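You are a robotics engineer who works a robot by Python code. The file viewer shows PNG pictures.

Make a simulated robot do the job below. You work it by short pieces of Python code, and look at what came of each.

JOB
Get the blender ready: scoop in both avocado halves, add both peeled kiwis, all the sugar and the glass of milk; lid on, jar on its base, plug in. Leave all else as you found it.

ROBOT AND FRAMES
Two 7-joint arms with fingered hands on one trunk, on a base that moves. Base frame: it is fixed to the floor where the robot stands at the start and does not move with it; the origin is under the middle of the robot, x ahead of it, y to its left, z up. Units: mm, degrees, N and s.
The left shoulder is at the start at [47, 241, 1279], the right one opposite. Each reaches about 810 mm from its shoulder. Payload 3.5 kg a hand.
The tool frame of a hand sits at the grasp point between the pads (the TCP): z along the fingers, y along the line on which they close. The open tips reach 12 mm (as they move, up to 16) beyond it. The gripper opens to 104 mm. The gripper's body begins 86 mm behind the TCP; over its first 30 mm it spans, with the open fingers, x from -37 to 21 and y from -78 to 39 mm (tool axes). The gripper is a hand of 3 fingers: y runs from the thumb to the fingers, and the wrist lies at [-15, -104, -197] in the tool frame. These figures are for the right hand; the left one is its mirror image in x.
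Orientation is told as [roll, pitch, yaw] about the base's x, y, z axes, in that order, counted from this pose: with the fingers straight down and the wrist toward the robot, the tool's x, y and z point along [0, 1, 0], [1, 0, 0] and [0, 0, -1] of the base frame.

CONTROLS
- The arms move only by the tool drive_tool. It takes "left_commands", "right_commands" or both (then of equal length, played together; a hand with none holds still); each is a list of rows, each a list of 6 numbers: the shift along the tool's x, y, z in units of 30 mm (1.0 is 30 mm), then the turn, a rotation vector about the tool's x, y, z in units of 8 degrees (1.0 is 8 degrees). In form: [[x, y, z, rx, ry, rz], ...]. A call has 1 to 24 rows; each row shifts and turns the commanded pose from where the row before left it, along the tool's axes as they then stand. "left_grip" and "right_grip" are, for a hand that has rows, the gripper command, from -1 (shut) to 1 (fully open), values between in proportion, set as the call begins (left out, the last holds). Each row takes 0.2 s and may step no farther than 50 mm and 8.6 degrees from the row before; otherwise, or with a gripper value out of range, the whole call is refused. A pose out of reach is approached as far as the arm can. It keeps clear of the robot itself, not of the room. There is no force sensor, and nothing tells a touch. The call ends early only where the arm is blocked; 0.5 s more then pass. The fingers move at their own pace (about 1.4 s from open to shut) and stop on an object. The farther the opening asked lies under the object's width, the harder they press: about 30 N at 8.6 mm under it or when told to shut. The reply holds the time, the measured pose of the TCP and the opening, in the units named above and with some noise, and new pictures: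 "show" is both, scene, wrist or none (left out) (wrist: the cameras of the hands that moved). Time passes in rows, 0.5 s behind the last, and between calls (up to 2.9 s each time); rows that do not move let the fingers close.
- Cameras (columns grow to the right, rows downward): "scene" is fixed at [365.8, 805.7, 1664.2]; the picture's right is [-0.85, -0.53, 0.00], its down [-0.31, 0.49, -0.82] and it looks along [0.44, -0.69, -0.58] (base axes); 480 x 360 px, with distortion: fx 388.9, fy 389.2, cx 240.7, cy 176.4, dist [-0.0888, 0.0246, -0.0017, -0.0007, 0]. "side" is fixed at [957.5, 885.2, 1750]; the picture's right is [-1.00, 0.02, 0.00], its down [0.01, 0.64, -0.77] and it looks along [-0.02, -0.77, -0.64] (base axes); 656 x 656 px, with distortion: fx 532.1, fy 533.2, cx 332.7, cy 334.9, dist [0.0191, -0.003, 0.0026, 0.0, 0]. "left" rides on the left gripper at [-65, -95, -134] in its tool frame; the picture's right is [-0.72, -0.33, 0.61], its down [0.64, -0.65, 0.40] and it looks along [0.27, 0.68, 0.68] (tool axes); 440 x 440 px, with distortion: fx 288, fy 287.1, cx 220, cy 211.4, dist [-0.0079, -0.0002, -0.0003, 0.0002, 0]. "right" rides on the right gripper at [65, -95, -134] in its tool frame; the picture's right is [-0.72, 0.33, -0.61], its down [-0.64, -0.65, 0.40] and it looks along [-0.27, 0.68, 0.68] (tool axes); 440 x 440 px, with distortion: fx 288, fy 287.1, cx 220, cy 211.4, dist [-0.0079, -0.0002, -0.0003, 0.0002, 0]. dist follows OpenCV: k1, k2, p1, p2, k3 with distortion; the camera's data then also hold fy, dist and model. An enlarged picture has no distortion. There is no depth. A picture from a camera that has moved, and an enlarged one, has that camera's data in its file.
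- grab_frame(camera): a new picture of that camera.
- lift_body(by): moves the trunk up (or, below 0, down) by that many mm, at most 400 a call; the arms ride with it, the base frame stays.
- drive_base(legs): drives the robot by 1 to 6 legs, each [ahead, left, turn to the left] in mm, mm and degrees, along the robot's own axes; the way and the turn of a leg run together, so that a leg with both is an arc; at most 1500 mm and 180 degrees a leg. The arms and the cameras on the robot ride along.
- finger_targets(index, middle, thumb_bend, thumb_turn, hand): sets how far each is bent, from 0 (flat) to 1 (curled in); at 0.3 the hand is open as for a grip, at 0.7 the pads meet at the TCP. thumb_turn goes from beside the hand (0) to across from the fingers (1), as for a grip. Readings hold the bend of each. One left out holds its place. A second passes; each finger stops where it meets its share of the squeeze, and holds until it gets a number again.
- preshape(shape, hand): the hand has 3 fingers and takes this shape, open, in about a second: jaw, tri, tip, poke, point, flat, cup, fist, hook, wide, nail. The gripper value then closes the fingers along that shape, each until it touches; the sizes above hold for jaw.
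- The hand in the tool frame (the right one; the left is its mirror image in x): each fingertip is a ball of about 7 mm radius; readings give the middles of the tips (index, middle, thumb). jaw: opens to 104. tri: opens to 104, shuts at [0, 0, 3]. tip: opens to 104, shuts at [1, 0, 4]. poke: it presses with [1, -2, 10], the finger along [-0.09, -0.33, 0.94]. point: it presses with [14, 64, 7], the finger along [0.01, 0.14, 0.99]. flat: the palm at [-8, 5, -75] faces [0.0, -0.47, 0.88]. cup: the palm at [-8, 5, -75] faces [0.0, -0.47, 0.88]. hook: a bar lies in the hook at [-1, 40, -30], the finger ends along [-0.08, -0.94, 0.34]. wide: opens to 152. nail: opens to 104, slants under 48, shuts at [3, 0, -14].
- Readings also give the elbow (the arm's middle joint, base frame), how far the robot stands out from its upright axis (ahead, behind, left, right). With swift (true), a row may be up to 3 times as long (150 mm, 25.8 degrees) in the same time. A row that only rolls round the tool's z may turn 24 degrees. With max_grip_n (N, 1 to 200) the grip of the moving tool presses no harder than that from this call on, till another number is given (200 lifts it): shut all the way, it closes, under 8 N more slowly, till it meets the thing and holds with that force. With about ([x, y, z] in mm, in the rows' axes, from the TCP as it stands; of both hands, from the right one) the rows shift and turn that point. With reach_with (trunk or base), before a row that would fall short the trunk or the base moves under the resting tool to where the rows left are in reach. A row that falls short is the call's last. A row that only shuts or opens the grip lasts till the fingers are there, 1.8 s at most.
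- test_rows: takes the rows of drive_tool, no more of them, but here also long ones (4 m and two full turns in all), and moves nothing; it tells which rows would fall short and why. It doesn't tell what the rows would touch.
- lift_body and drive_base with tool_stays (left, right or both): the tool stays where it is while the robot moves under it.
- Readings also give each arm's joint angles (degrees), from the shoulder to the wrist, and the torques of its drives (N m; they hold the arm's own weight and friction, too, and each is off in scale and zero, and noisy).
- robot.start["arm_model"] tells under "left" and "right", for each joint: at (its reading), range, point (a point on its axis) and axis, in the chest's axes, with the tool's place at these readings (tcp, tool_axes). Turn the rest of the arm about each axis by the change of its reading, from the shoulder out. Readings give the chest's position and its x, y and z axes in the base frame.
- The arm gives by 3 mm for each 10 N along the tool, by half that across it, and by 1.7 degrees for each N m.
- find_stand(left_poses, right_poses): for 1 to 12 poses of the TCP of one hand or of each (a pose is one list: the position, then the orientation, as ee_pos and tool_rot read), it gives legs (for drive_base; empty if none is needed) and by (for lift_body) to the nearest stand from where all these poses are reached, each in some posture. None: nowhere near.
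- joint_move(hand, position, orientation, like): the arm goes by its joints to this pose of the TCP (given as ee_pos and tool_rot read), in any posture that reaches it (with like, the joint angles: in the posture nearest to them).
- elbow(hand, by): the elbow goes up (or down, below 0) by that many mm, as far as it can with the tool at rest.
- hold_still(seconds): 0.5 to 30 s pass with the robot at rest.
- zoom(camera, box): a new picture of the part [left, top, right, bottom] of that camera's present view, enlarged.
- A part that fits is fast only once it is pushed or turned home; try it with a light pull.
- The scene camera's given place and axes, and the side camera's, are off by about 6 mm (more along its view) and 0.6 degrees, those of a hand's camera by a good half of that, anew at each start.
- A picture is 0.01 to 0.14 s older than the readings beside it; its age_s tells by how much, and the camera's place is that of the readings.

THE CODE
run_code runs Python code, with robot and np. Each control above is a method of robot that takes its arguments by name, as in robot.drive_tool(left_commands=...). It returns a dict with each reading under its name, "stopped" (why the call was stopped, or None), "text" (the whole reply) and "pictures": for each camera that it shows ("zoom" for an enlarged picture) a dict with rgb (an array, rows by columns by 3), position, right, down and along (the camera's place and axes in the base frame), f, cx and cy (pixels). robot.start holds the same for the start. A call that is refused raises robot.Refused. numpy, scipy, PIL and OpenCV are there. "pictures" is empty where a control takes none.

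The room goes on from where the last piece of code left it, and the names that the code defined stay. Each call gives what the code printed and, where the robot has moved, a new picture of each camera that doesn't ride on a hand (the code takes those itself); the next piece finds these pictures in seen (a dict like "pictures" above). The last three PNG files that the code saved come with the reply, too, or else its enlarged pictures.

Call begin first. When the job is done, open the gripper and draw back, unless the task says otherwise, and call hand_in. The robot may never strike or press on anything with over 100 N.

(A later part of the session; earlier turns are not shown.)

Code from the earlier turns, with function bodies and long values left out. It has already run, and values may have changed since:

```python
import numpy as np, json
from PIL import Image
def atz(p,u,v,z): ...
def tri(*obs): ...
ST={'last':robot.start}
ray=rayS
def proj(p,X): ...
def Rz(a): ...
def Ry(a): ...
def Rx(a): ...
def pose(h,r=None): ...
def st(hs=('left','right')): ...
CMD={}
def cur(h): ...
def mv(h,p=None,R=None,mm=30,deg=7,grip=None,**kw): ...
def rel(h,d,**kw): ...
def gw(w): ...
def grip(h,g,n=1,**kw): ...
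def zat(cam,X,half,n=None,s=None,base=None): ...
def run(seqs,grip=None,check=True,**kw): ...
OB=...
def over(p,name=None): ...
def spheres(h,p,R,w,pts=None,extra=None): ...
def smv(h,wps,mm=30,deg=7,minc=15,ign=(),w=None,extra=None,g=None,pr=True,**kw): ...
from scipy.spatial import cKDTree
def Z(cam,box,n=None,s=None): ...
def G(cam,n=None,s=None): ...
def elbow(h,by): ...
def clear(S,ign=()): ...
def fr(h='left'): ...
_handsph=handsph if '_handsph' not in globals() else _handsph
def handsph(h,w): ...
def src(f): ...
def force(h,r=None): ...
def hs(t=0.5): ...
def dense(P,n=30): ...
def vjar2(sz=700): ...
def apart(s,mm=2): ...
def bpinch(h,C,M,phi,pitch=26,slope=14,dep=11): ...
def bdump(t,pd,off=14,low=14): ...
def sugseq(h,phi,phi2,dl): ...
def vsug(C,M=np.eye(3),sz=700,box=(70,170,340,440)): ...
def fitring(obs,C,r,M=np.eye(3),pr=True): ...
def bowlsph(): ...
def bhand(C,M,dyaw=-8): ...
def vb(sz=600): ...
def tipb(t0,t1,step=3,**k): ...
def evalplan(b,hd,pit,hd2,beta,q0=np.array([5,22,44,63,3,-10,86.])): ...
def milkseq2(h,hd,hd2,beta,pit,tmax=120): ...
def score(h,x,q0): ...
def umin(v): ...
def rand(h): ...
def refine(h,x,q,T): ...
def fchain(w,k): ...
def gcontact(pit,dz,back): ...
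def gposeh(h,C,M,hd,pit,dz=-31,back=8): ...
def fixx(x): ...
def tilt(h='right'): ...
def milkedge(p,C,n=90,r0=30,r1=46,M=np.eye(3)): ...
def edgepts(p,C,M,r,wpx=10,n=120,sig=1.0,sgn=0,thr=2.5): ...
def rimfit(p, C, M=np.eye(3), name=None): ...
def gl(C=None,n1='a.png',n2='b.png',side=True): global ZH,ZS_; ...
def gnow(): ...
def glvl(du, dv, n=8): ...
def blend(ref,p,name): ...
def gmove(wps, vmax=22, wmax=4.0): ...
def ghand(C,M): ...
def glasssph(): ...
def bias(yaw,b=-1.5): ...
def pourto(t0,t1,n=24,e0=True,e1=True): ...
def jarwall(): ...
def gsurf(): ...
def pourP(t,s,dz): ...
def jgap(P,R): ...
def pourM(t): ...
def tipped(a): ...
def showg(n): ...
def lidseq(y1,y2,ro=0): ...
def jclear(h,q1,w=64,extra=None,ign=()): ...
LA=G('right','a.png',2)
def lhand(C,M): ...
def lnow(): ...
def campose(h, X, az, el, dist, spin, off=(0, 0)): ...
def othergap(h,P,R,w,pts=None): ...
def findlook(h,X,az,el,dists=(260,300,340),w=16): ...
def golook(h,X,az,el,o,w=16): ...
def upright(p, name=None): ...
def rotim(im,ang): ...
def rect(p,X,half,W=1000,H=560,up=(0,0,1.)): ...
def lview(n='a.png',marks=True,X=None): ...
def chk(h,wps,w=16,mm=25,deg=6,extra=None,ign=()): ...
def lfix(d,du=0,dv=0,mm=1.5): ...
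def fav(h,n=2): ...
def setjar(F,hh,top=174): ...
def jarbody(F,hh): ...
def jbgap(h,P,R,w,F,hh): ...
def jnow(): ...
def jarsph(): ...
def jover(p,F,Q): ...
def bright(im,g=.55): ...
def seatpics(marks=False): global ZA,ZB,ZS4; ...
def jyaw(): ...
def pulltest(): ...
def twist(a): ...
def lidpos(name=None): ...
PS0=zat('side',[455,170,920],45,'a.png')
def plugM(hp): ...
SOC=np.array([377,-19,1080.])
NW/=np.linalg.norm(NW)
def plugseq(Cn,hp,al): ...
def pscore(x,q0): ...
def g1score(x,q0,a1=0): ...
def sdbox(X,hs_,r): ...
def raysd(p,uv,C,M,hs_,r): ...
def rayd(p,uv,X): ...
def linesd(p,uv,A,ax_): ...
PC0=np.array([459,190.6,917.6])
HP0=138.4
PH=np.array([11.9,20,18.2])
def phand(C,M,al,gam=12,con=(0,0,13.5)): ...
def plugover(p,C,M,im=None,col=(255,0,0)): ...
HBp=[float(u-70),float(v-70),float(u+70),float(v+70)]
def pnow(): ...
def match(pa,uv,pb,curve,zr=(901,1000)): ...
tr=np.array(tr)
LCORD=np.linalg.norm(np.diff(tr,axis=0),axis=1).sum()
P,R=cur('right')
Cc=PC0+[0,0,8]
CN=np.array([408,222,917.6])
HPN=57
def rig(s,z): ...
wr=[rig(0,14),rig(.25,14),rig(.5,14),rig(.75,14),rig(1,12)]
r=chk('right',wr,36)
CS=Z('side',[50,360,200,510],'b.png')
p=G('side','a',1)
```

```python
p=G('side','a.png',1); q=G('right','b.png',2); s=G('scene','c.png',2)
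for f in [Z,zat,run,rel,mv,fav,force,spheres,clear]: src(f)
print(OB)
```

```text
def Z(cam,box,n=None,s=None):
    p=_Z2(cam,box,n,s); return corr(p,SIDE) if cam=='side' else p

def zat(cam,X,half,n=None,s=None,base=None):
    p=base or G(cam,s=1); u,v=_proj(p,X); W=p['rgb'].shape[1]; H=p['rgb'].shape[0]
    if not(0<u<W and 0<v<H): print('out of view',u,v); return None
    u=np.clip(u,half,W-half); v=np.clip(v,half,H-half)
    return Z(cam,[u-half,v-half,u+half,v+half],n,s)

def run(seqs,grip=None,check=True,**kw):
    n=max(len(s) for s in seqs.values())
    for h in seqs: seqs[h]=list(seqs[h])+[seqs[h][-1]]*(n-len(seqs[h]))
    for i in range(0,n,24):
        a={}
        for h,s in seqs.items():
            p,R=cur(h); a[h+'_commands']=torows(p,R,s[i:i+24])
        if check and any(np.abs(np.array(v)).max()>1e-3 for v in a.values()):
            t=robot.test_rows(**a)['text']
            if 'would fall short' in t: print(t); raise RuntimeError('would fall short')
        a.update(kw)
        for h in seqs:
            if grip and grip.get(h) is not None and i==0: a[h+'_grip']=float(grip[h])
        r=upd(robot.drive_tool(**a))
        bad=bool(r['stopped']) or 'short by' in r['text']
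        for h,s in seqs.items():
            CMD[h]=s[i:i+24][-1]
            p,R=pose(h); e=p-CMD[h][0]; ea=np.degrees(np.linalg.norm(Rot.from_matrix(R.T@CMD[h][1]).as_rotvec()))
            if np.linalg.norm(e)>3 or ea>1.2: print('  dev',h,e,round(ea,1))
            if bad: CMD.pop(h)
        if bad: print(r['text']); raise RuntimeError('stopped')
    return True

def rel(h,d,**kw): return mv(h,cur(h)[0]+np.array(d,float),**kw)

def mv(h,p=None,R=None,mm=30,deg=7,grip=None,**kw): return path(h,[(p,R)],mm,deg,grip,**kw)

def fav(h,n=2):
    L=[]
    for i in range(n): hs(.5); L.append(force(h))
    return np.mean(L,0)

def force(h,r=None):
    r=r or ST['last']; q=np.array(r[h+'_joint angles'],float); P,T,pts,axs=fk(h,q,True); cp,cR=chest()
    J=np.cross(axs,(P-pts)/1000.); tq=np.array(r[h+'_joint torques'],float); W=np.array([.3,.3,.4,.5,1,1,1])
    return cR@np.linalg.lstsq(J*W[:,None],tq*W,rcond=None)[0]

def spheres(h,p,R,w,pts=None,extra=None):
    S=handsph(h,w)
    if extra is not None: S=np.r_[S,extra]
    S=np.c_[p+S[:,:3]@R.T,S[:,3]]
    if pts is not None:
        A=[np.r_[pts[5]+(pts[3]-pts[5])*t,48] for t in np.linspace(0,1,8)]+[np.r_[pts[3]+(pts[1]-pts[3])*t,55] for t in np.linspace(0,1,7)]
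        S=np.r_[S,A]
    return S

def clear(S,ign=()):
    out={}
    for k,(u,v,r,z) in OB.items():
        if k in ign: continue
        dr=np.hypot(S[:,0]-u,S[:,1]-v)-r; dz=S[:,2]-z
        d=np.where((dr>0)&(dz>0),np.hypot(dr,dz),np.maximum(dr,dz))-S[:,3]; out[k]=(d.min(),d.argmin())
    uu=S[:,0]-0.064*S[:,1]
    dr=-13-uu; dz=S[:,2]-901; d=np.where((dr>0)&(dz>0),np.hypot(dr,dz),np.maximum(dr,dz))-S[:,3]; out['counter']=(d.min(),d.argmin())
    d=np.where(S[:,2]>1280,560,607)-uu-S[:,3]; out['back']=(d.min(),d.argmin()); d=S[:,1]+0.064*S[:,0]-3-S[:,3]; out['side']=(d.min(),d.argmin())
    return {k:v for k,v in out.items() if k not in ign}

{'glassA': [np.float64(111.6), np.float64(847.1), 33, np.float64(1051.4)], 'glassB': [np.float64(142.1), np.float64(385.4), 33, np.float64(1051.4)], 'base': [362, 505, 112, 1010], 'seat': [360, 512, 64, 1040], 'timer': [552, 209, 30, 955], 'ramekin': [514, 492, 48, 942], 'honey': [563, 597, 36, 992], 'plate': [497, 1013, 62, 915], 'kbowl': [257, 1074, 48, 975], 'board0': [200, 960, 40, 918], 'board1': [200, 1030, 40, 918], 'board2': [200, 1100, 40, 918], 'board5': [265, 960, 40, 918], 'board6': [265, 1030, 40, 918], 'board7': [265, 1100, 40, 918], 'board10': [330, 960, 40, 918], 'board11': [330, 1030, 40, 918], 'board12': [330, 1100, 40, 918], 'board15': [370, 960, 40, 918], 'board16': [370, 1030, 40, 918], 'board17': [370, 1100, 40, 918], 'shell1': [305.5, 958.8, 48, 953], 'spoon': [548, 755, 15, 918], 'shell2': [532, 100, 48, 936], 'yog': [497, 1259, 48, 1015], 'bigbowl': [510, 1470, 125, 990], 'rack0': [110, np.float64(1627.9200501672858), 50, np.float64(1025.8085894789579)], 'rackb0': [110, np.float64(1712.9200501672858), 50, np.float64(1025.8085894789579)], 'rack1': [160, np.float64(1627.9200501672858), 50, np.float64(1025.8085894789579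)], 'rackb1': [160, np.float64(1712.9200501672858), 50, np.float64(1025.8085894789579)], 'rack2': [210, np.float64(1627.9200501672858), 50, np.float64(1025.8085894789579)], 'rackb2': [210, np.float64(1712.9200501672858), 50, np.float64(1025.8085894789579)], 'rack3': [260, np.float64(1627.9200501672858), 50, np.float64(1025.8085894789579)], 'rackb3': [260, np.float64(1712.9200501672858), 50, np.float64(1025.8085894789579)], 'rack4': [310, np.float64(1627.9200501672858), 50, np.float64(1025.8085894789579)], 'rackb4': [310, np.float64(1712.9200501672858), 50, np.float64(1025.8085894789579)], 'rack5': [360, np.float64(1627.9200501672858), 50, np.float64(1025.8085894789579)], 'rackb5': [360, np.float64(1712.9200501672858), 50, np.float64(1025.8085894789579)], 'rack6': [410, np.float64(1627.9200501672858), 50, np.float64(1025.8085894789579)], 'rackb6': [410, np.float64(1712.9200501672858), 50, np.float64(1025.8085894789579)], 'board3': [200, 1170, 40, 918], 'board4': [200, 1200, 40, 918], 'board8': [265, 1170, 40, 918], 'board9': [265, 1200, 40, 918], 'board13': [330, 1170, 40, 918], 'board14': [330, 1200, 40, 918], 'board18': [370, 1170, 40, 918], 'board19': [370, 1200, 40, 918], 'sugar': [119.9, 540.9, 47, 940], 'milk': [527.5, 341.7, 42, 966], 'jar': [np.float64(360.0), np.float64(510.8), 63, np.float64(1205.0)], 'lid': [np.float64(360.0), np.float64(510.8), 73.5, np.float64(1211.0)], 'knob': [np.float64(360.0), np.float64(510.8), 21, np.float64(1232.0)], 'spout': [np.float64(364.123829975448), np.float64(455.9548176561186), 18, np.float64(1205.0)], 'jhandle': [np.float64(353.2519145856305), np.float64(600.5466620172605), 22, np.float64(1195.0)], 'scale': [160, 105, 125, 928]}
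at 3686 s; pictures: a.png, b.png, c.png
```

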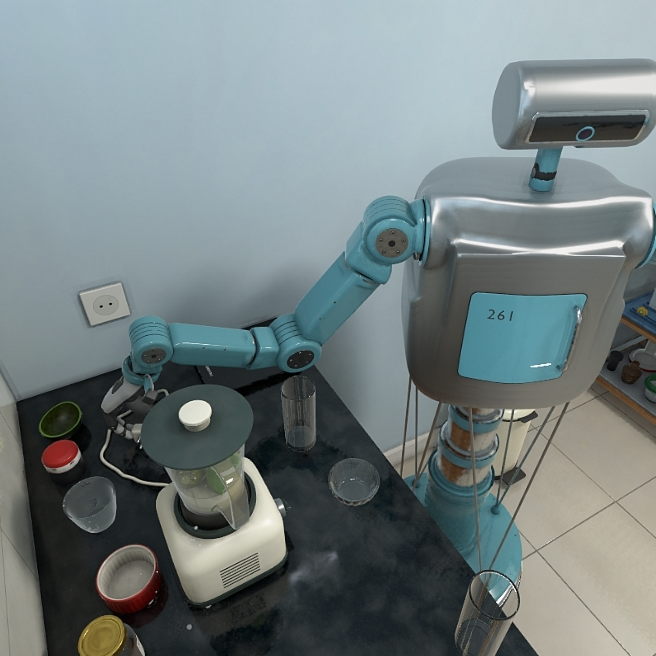

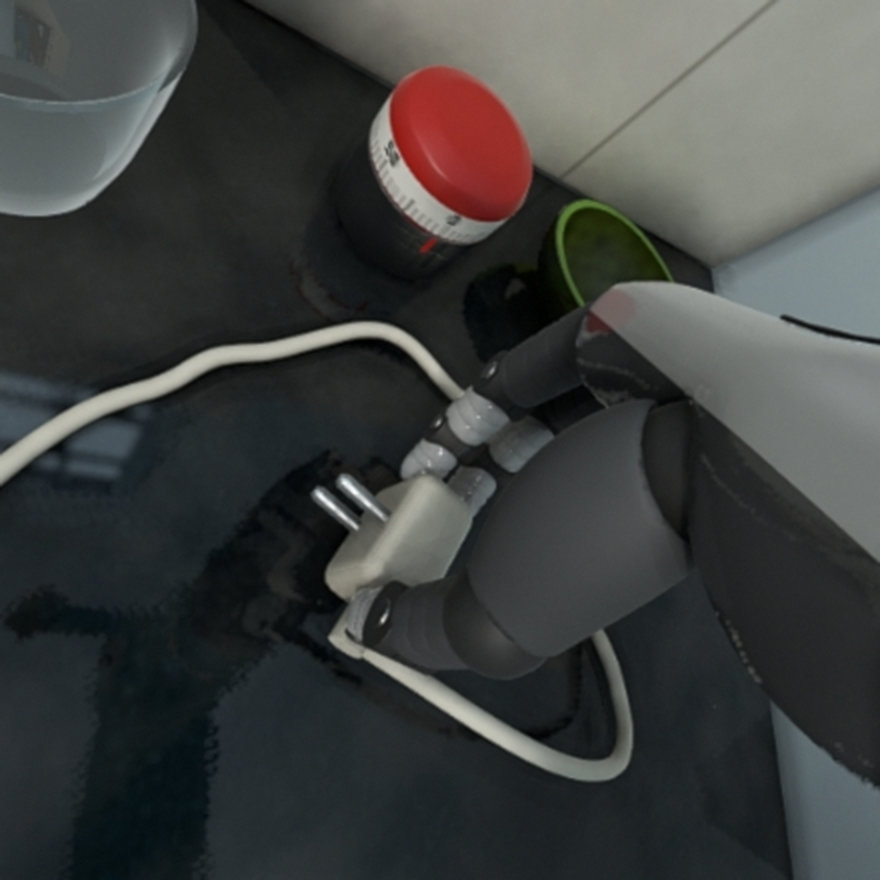

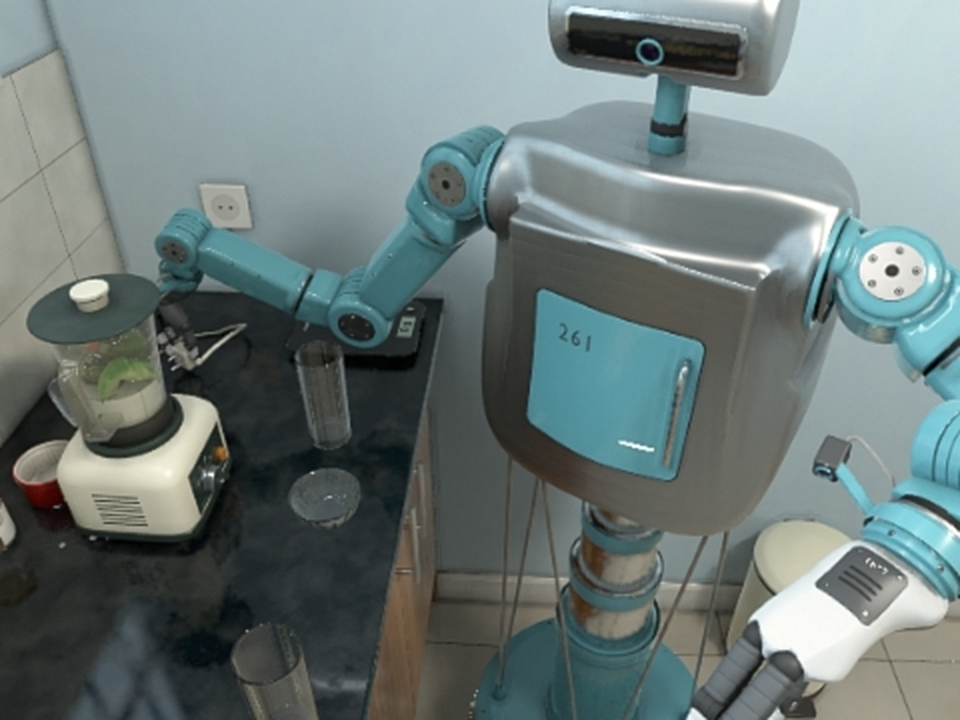

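```python
c0=cur('right')
r=elbow('right',60); print(r['text'][:300]); st(['right']); print(c0[0],pose('right')[0])
print(pnow())
print(chk('right',[rig(1,0)],w=34))
q=Z('right',HBp,'b.png',2)
```

```text
clock: 3690.5
left_ee_pos: [355.7, 531.0, 1222.0]
left_tool_rot: [0.1, -25.3, 67.4]
left_gripper_width: 58.9
left_shape: jaw
left_bend: [0.47, 0.47, 0.48, 1.0]
left_fingertips: [[-6.2, 36.6, 4.4], [10.7, 36.9, 4.2], [-0.1, -37.3, 2.6]]
left_joint angles: [46.5, 62.9, -20.9, 126.3, 58.6, -66.0, 28.3]
t 3690.5 base [-290.4  457.5   56.1] chest [-278.9  477.7 1302.8] trunk [-397.0, 357.0]
right [409.3 223.4 940.3] rpy [ -0.3  11.9 -33. ] w 32.5 jaw q [-22.2  45.   52.   87.7  29.  -86.3  50.7] elb [  86.2  171.7 1117.1]
[410.  222.8 941. ] [409.3 223.4 940.3]
(array([407.3, 219.7, 929.1]), array([[ 0.5, -0.8,  0. ],
       [ 0.8,  0.5,  0. ],
       [-0. , -0. ,  1. ]]))
(0, 31, 371, (12, 'counter'), [-22, 44, 51, 86, 29, -84, 51])
at 3691 s; pictures: scene, side, b.png
```

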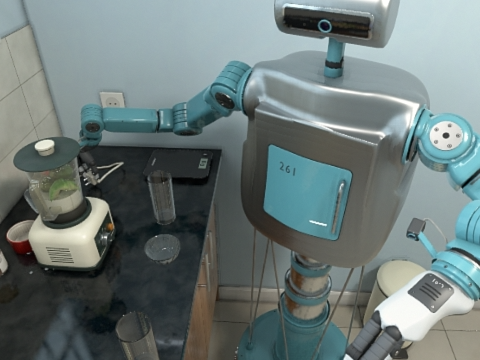

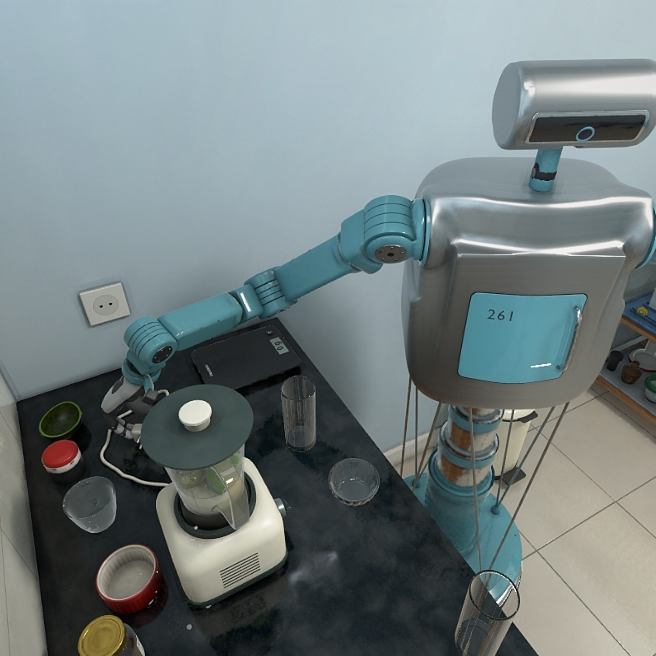

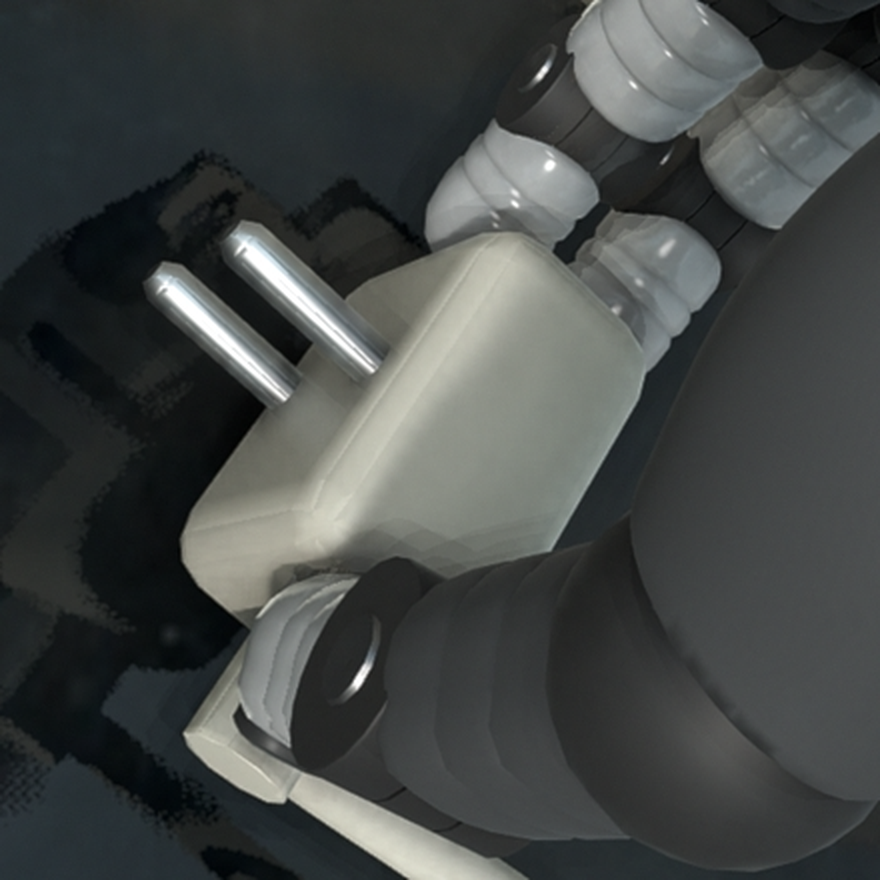

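```python
CMD.pop('right',None)
f0=fav('right',2)
for z in (5,2,0.5,-0.7):
    P_,R_=rig(1,z); run({'right':[(P_,R_)]*1}); f=fav('right',1)-f0
    print(z,pose('right')[0].round(1),f.round(1),ST['last']['right_gripper_width'])
st(['right'])
q=Z('right',HBp,'b.png',2)
```

```text
dev right [ 3.  -0.3 -0.7] 0.3
5 [412.9 222.3 933.5] [-0.3 -0.4 -0.6] 31.2
2 [410.2 221.5 930.9] [-0.1 -0.4 -0.4] 31.2
0.5 [410.2 223.1 929.4] [-0.4 -0.1 -0.2] 32.2
-0.7 [410.8 222.3 928.7] [-0.  -0.5 -2.1] 32.4
t 3699.2 base [-290.4  457.5   56.1] chest [-279.1  477.6 1302.9] trunk [-397.0, 357.0]
right [410.8 222.3 928.7] rpy [ -0.2  11.9 -32.9] w 32.4 jaw q [-21.3  44.5  50.7  85.9  28.3 -84.4  50.4] elb [  82.9  175.1 1114.9]
at 3699 s; pictures: scene, side, b.png
```

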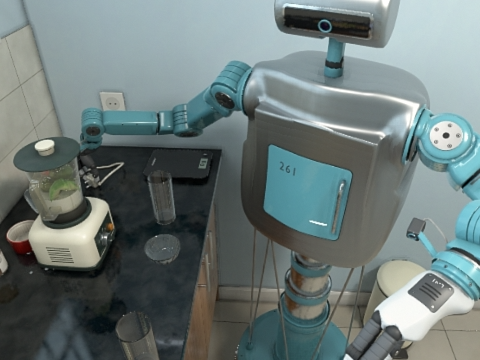

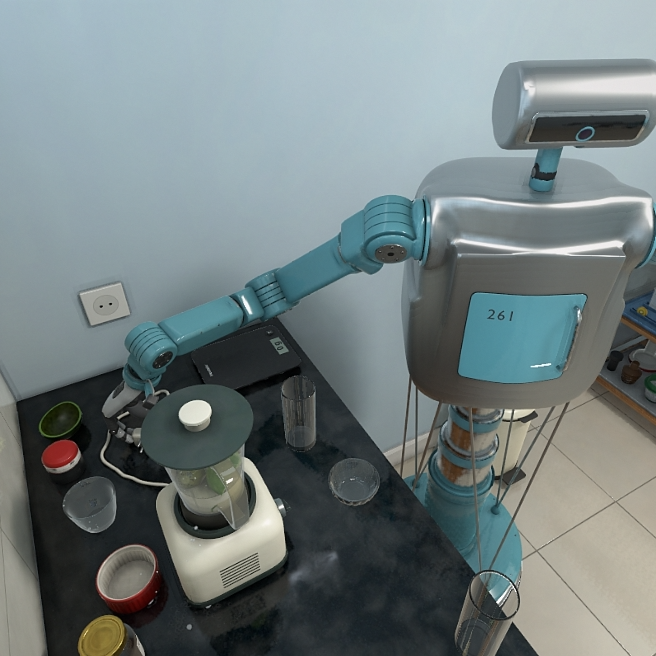

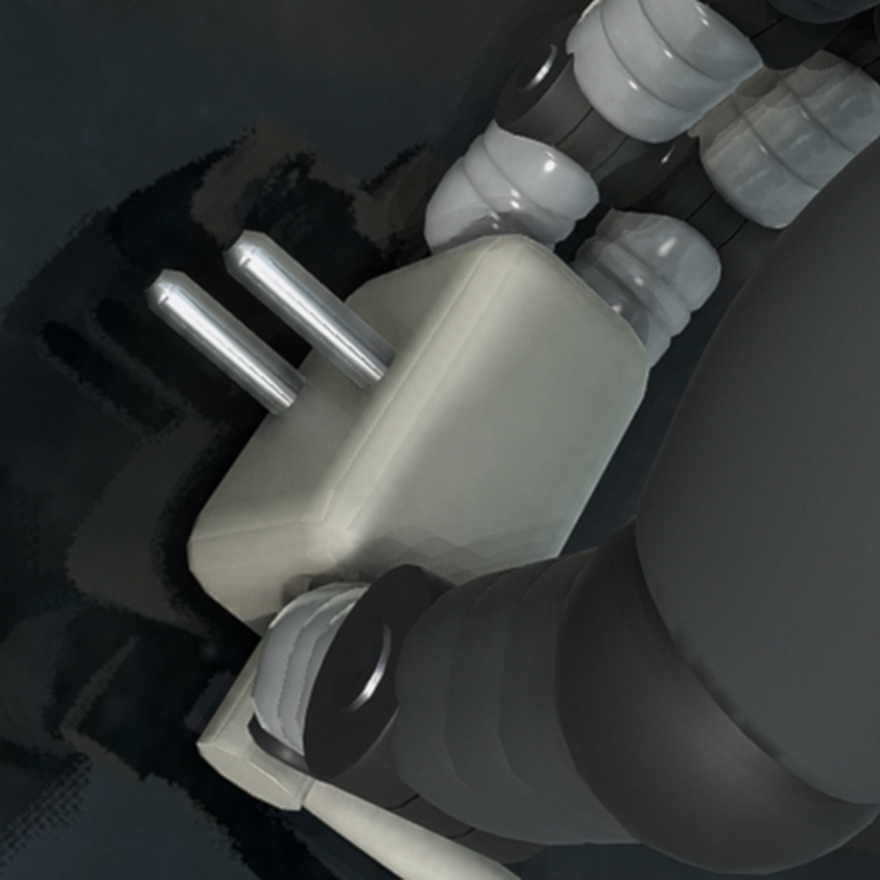

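```python
grip('right',gw(40),3,max_grip_n=12); q1=Z('right',HBp,'a.png',1)
grip('right',gw(54),4); q2=Z('right',HBp,'b.png',2); st(['right']); q3=G('right','c.png',2)
```

```text
t 3705.1 base [-290.4  457.5   56.1] chest [-279.1  477.6 1302.9] trunk [-397.0, 357.0]
right [410.8 222.3 928.6] rpy [ -0.2  12.  -32.9] w 51.4 jaw q [-21.3  44.5  50.7  85.9  28.3 -84.4  50.4] elb [  82.9  175.1 1114.9]
at 3705 s; pictures: scene, side, a.png, b.png, c.png
```

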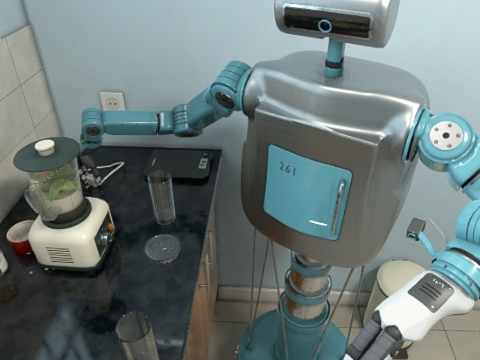

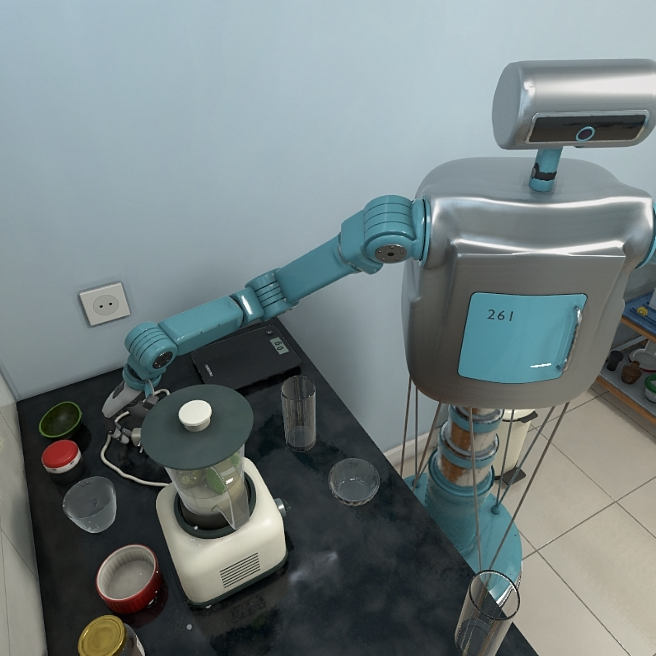

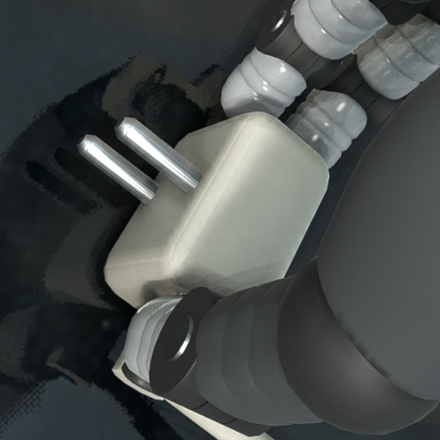

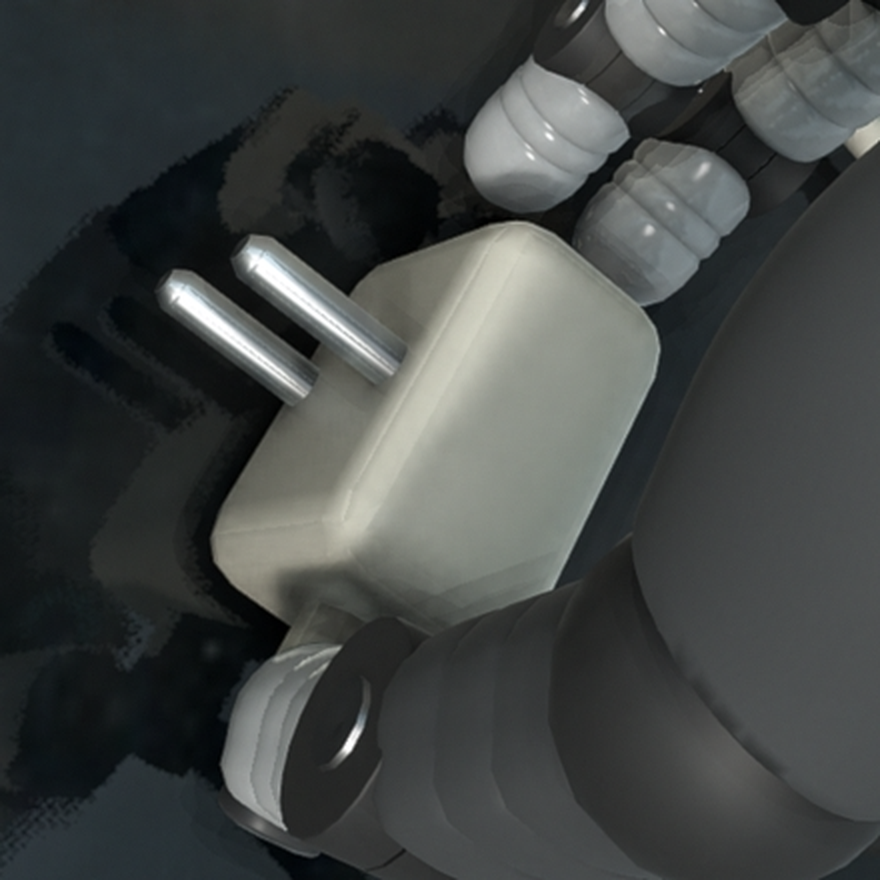

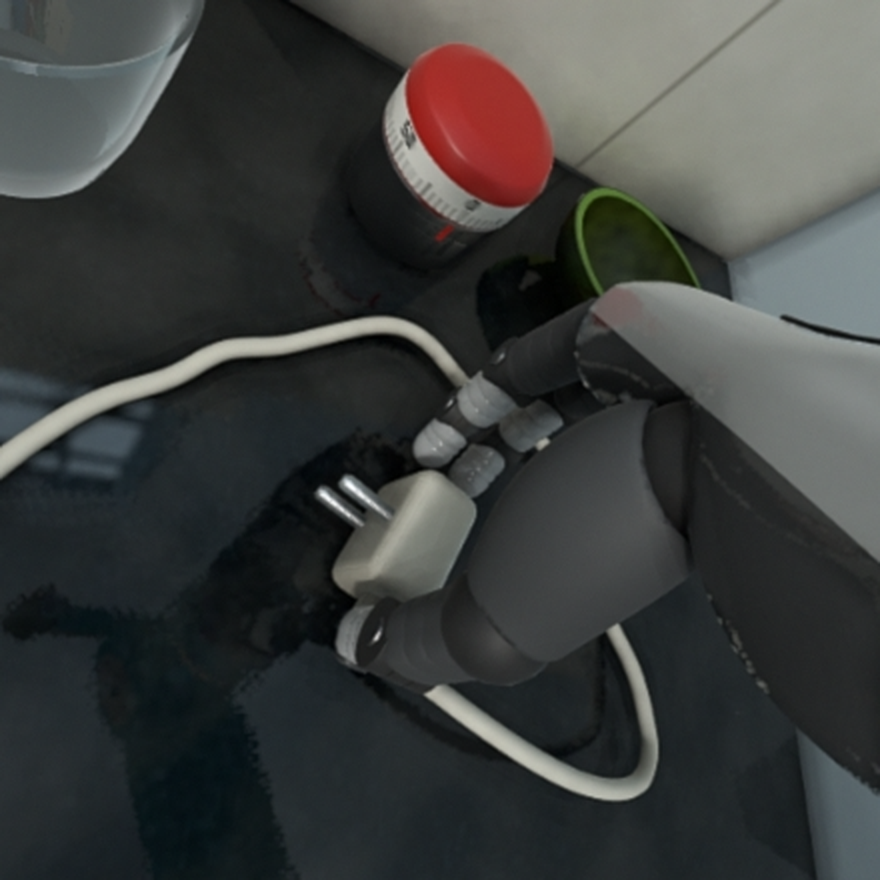

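```python
P_,R_=cur('right')
run({'right':[(P_+[0,0,z],R_) for z in (3,8,15,25,35)]}); hs(.5)
Xp=np.array([408,222,918.])
pa=zat('right',Xp,60,'a.png',2)
mv('right',P_+[0,0,90],mm=15); hs(.5)
pb=zat('right',Xp,50,'b.png',2); pc=G('right','c.png',2); st(['right'])
```

```text
t 3712.5 base [-290.4  457.5   56.1] chest [-279.   477.7 1302.5] trunk [-397.0, 357.0]
right [ 409.9  222.9 1018.2] rpy [ -0.2  12.  -32.9] w 51.4 jaw q [-23.7  50.3  59.9  92.9  32.8 -97.5  49.4] elb [ 100.5  164.2 1140.8]
at 3713 s; pictures: scene, side, a.png, b.png, c.png
```

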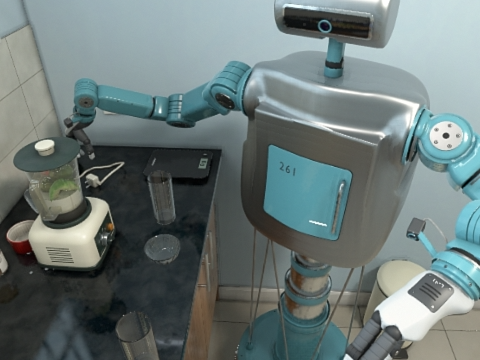

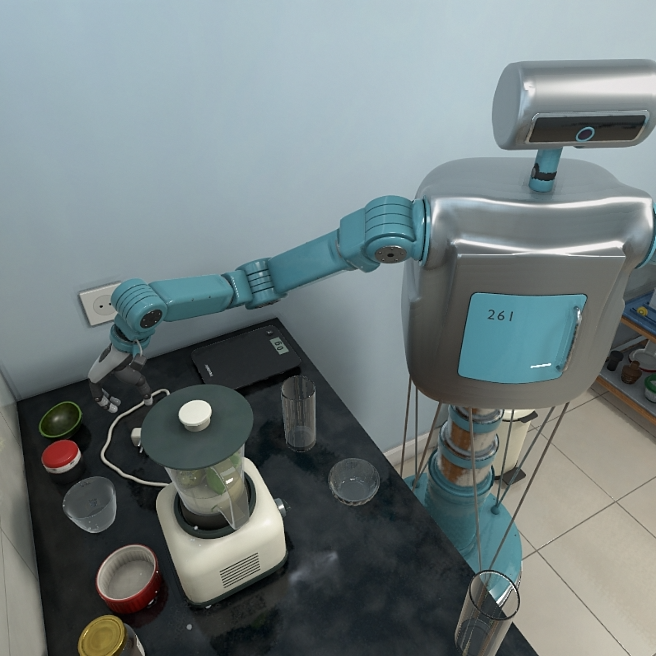

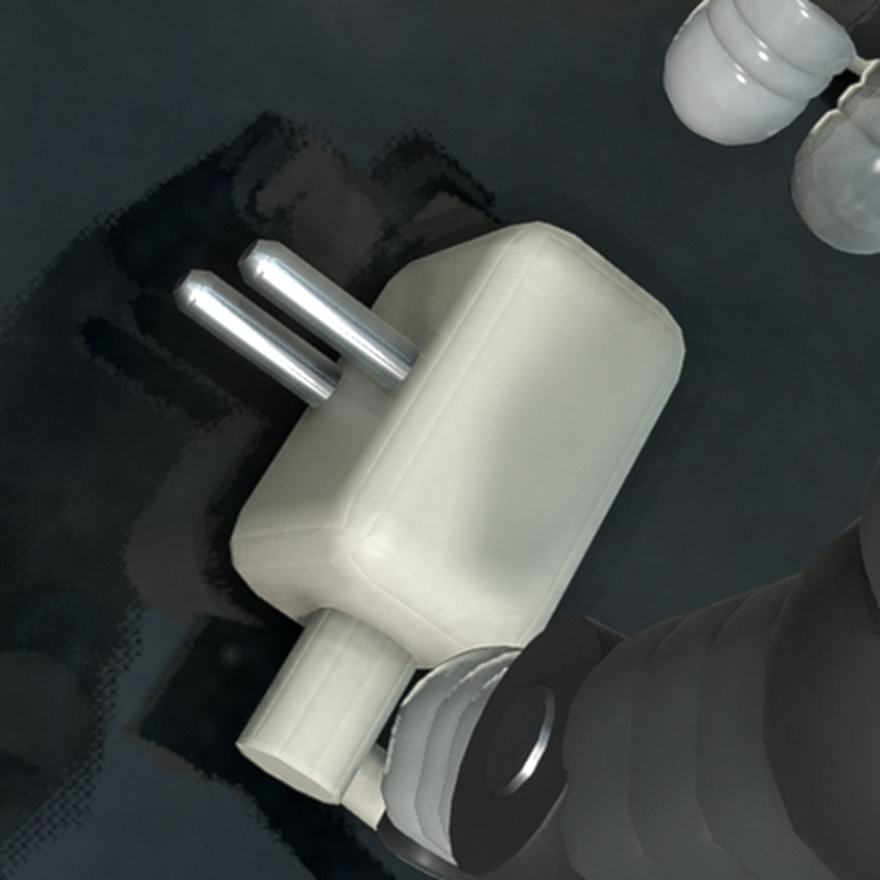

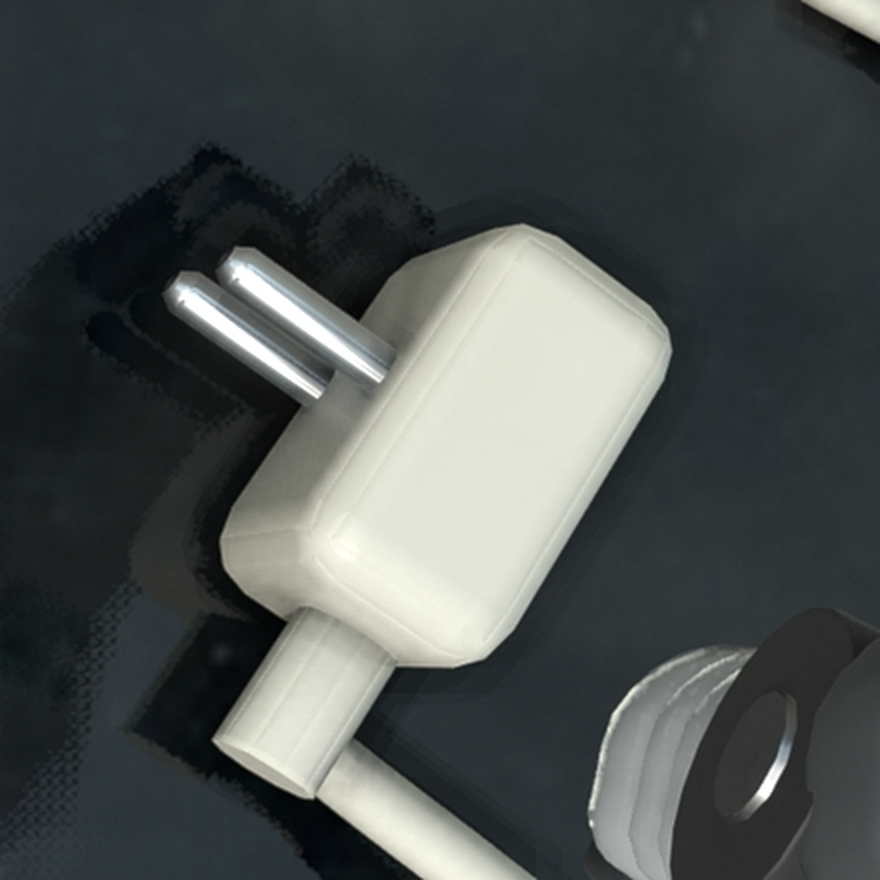

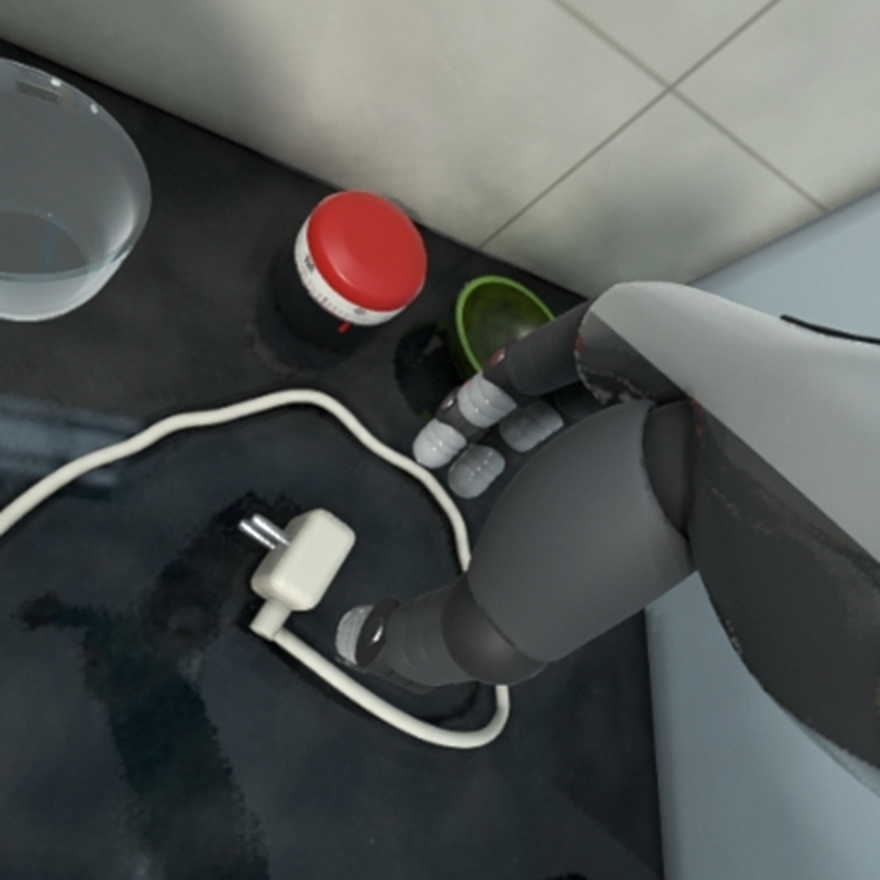

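```python
from scipy.optimize import least_squares
silA=[(535,222),(612,265),(678,318),(686,355),(600,525),(555,610),(232,545),(270,470),(400,270),(470,243),(270,600)]
silB=[(523,224),(600,268),(665,325),(672,355),(590,500),(510,635),(450,667),(220,545),(260,470),(410,260),(470,238),(260,596)]
def plugfit(obs,pins,x0,free=(0,1,2,3,4,5),prior=None):
    x0=np.array(x0,float); fr_=list(free)
    def un(y):
        x=x0.copy(); x[fr_]=y; return x[:3],Rz(x[3])@Ry(x[4])@Rx(x[5])
    def res(y):
        C,M=un(y); r=[]
        for p,uv in obs: r+=raysd(p,uv,C,M,PH,6.4)
        for p,uv,X in pins: r+=rayd(p,uv,C+M@np.array(X,float))
        return np.array(r)
    o=least_squares(res,x0[fr_],diff_step=None,x_scale=1.); x=x0.copy(); x[fr_]=o.x
    return x,un(o.x),o.fun
pins=[(pa,(254,256),(29.7,-.2,9.5)),(pa,(188,285),(29.7,-.2,-9.5)),(pb,(231,262),(29.7,-.2,9.5)),(pb,(178,286),(29.7,-.2,-9.5))]
x,(C2,M2),r=plugfit([(pa,silA),(pb,silB)],pins,[408,222,918,54,0,0]); print(x.round(1),r.round(1))
x,(C2,M2),r=plugfit([(pa,silA),(pb,silB)],pins,[408,222,918,54,0,0],free=(0,1,2,3)); print(x.round(1),r.round(1))
X2=x
ps=zat('scene',np.array([390,170,930.]),35,'a.png',2)
pd=zat('side',np.array([420,170,915.]),55,'b.png',1.5)
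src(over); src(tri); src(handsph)
```

```text
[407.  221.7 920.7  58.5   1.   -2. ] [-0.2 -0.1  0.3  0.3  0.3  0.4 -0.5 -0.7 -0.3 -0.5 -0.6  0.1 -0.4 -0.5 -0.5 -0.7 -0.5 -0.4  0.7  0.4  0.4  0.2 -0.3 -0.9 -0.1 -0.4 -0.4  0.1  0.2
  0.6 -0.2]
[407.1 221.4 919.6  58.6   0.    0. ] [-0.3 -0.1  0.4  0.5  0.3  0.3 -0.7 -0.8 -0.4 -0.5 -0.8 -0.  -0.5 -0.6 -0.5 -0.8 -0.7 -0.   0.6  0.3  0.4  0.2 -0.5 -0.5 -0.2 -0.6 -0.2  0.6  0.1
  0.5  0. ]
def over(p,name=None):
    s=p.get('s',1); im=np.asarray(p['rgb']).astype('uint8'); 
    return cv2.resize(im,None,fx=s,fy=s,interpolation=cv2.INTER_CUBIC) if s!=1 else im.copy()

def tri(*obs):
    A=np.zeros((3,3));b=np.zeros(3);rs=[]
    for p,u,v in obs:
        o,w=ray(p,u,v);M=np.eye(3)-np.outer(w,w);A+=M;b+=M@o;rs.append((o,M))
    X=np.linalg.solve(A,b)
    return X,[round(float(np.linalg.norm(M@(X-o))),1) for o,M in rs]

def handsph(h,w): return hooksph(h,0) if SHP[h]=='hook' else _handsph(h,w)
at 3716 s; pictures: a.png, b.png
```

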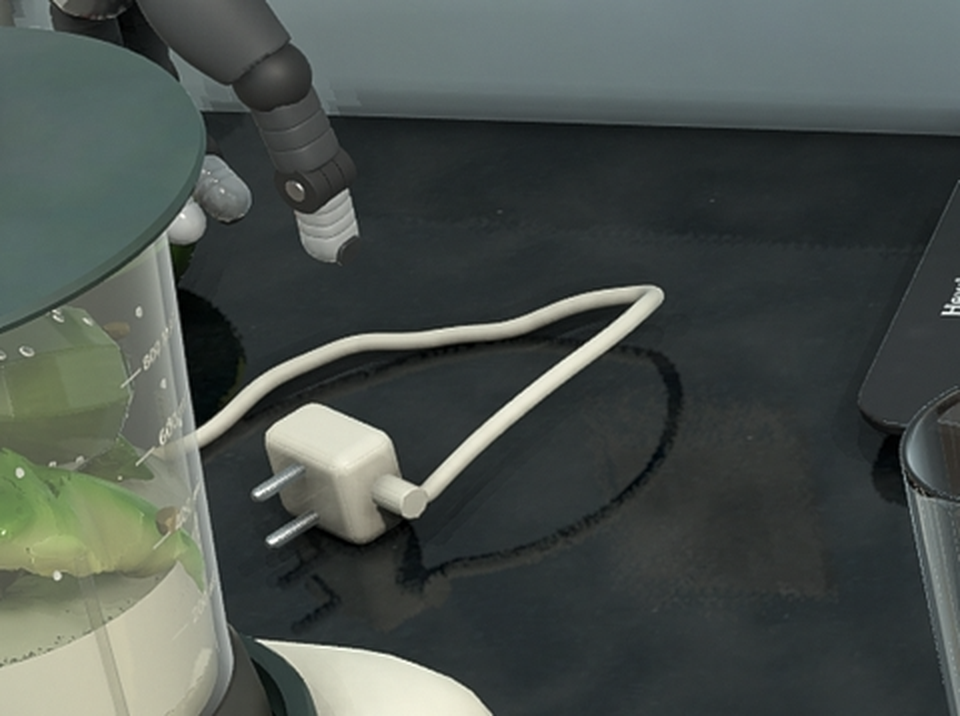

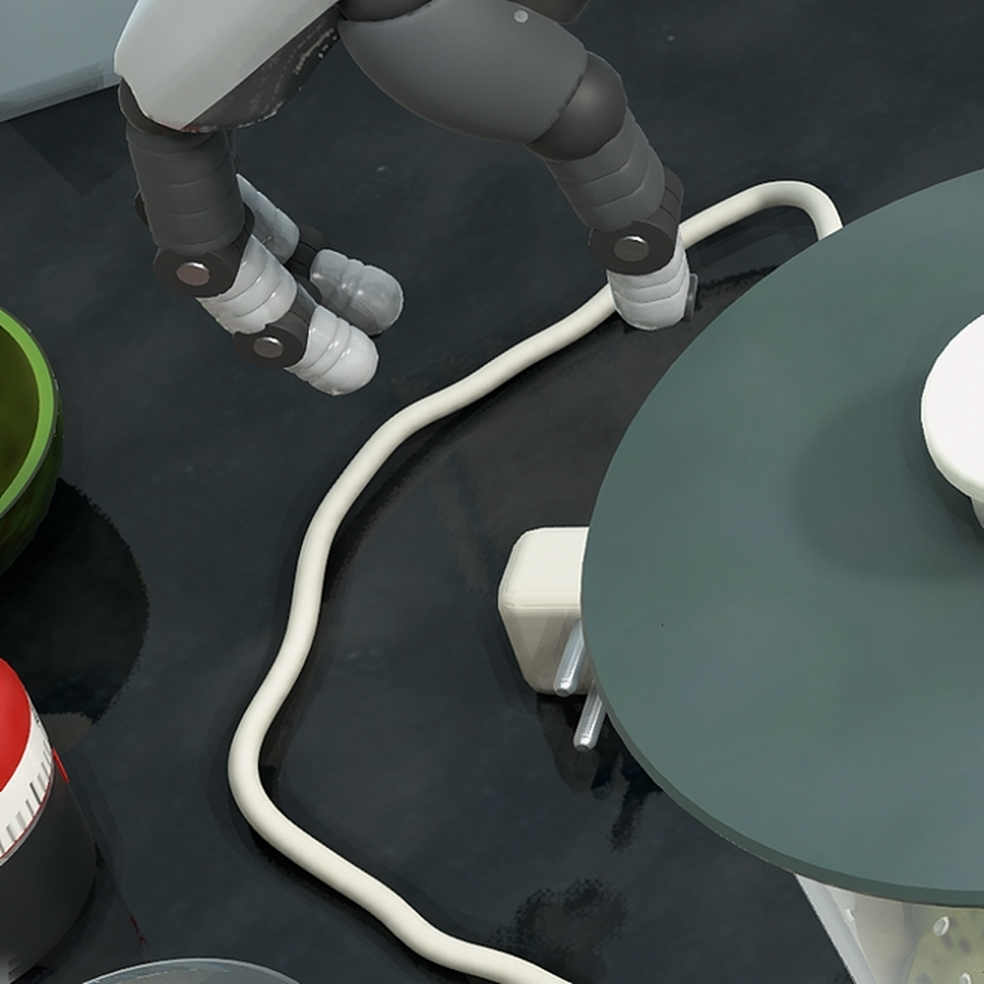

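```python
def poly(pts,n=20):
    pts=np.array(pts,float); return np.concatenate([np.linspace(a,b,n,endpoint=False) for a,b in zip(pts[:-1],pts[1:])])
PS=poly([(430,492),(480,440),(540,388),(600,343),(645,308),(657,293),(620,294),(560,310),(500,330),(360,343),(260,385),(200,440)])
cord=[]
for uv in [(280,637),(330,672),(390,715),(440,740),(470,742),(500,722),(503,690)]:
    c=[(sum(tri((pc,*uv),(ps,*w))[1]),i) for i,w in enumerate(PS[:130])]; e,i=min(c); X=tri((pc,*uv),(ps,*PS[i]))[0]; print(uv,PS[i],e,X.round(1),((X-C2)@M2).round(1)); cord.append(X)
print(tri((pd,790,190),(ps,640,294)))
print(_handsph('right',54).round(0))
```

```text
(280, 637) [460.  460.8] 0.2 [376.6 235.3 934.9] [-3.9 33.3 15.3]
(330, 672) [513.  411.4] 0.6 [363.5 217.  941.8] [-26.4  35.   22.1]
(390, 715) [582.  356.5] 0.6 [346.6 193.5 947.5] [-55.2  37.2  27.9]
(440, 740) [636. 315.] 0.0 [335.  170.8 948.7] [-80.7  35.3  29.1]
(470, 742) [657. 293.] 0.4 [332.2 155.3 947.5] [-95.4  29.6  27.8]
(500, 722) [657. 293.] 7.0 [337.8 133.9 936.7] [-110.7   13.7   17. ]
(503, 690) [657. 293.] 0.8 [346.7 116.9 922.5] [-120.7   -2.7    2.9]
(array([337.2, 153. , 948.8]), [3.2, 3.2])
[[  10.   28.  -75.   13.]
 [   9.   29.  -61.   12.]
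 [   9.   30.  -47.   11.]
 [   8.   31.  -33.   10.]
 [   8.   31.  -25.   10.]
 [   7.   31.  -17.    9.]
 [   7.   31.   -9.    8.]
 [   7.   32.   -4.    8.]
 [   6.   33.   -0.    8.]
 [   6.   33.    4.    7.]
 [ -14.   35.  -78.   13.]
 [ -14.   40.  -64.   12.]
 [ -13.   46.  -50.   11.]
 [ -13.   51.  -36.   10.]
 [ -13.   48.  -27.   10.]
 [ -12.   46.  -19.    9.]
 [ -12.   43.  -10.    8.]
 [ -11.   40.   -5.    8.]
 [ -11.   37.   -1.    8.]
 [ -10.   34.    4.    7.]
 [   5.  -30.  -95.   16.]
 [   4.  -30.  -87.   16.]
 [   4.  -31.  -78.   16.]
 [   3.  -31.  -70.   16.]
 [   3.  -32.  -62.   15.]
 [   2.  -33.  -54.   13.]
 [   2.  -34.  -45.   12.]
 [   2.  -35.  -35.   11.]
 [   1.  -35.  -25.   11.]
 [   1.  -36.  -15.   10.]
 [   1.  -35.   -9.    9.]
 [   0.  -35.   -3.    9.]
 [   0.  -34.    2.    8.]
 [  -8.   15.  -88.   22.]
 [  -8.  -10. -100.   26.]
 [ -10.  -40. -118.   30.]
 [ -15.  -62. -140.   38.]
 [ -15.  -83. -168.   40.]
 [ -15. -104. -197.   50.]
 [  69. -105. -144.   23.]
 [  30.  -85. -140.   14.]]
at 3716 s; pictures: none, as the robot has not moved
```

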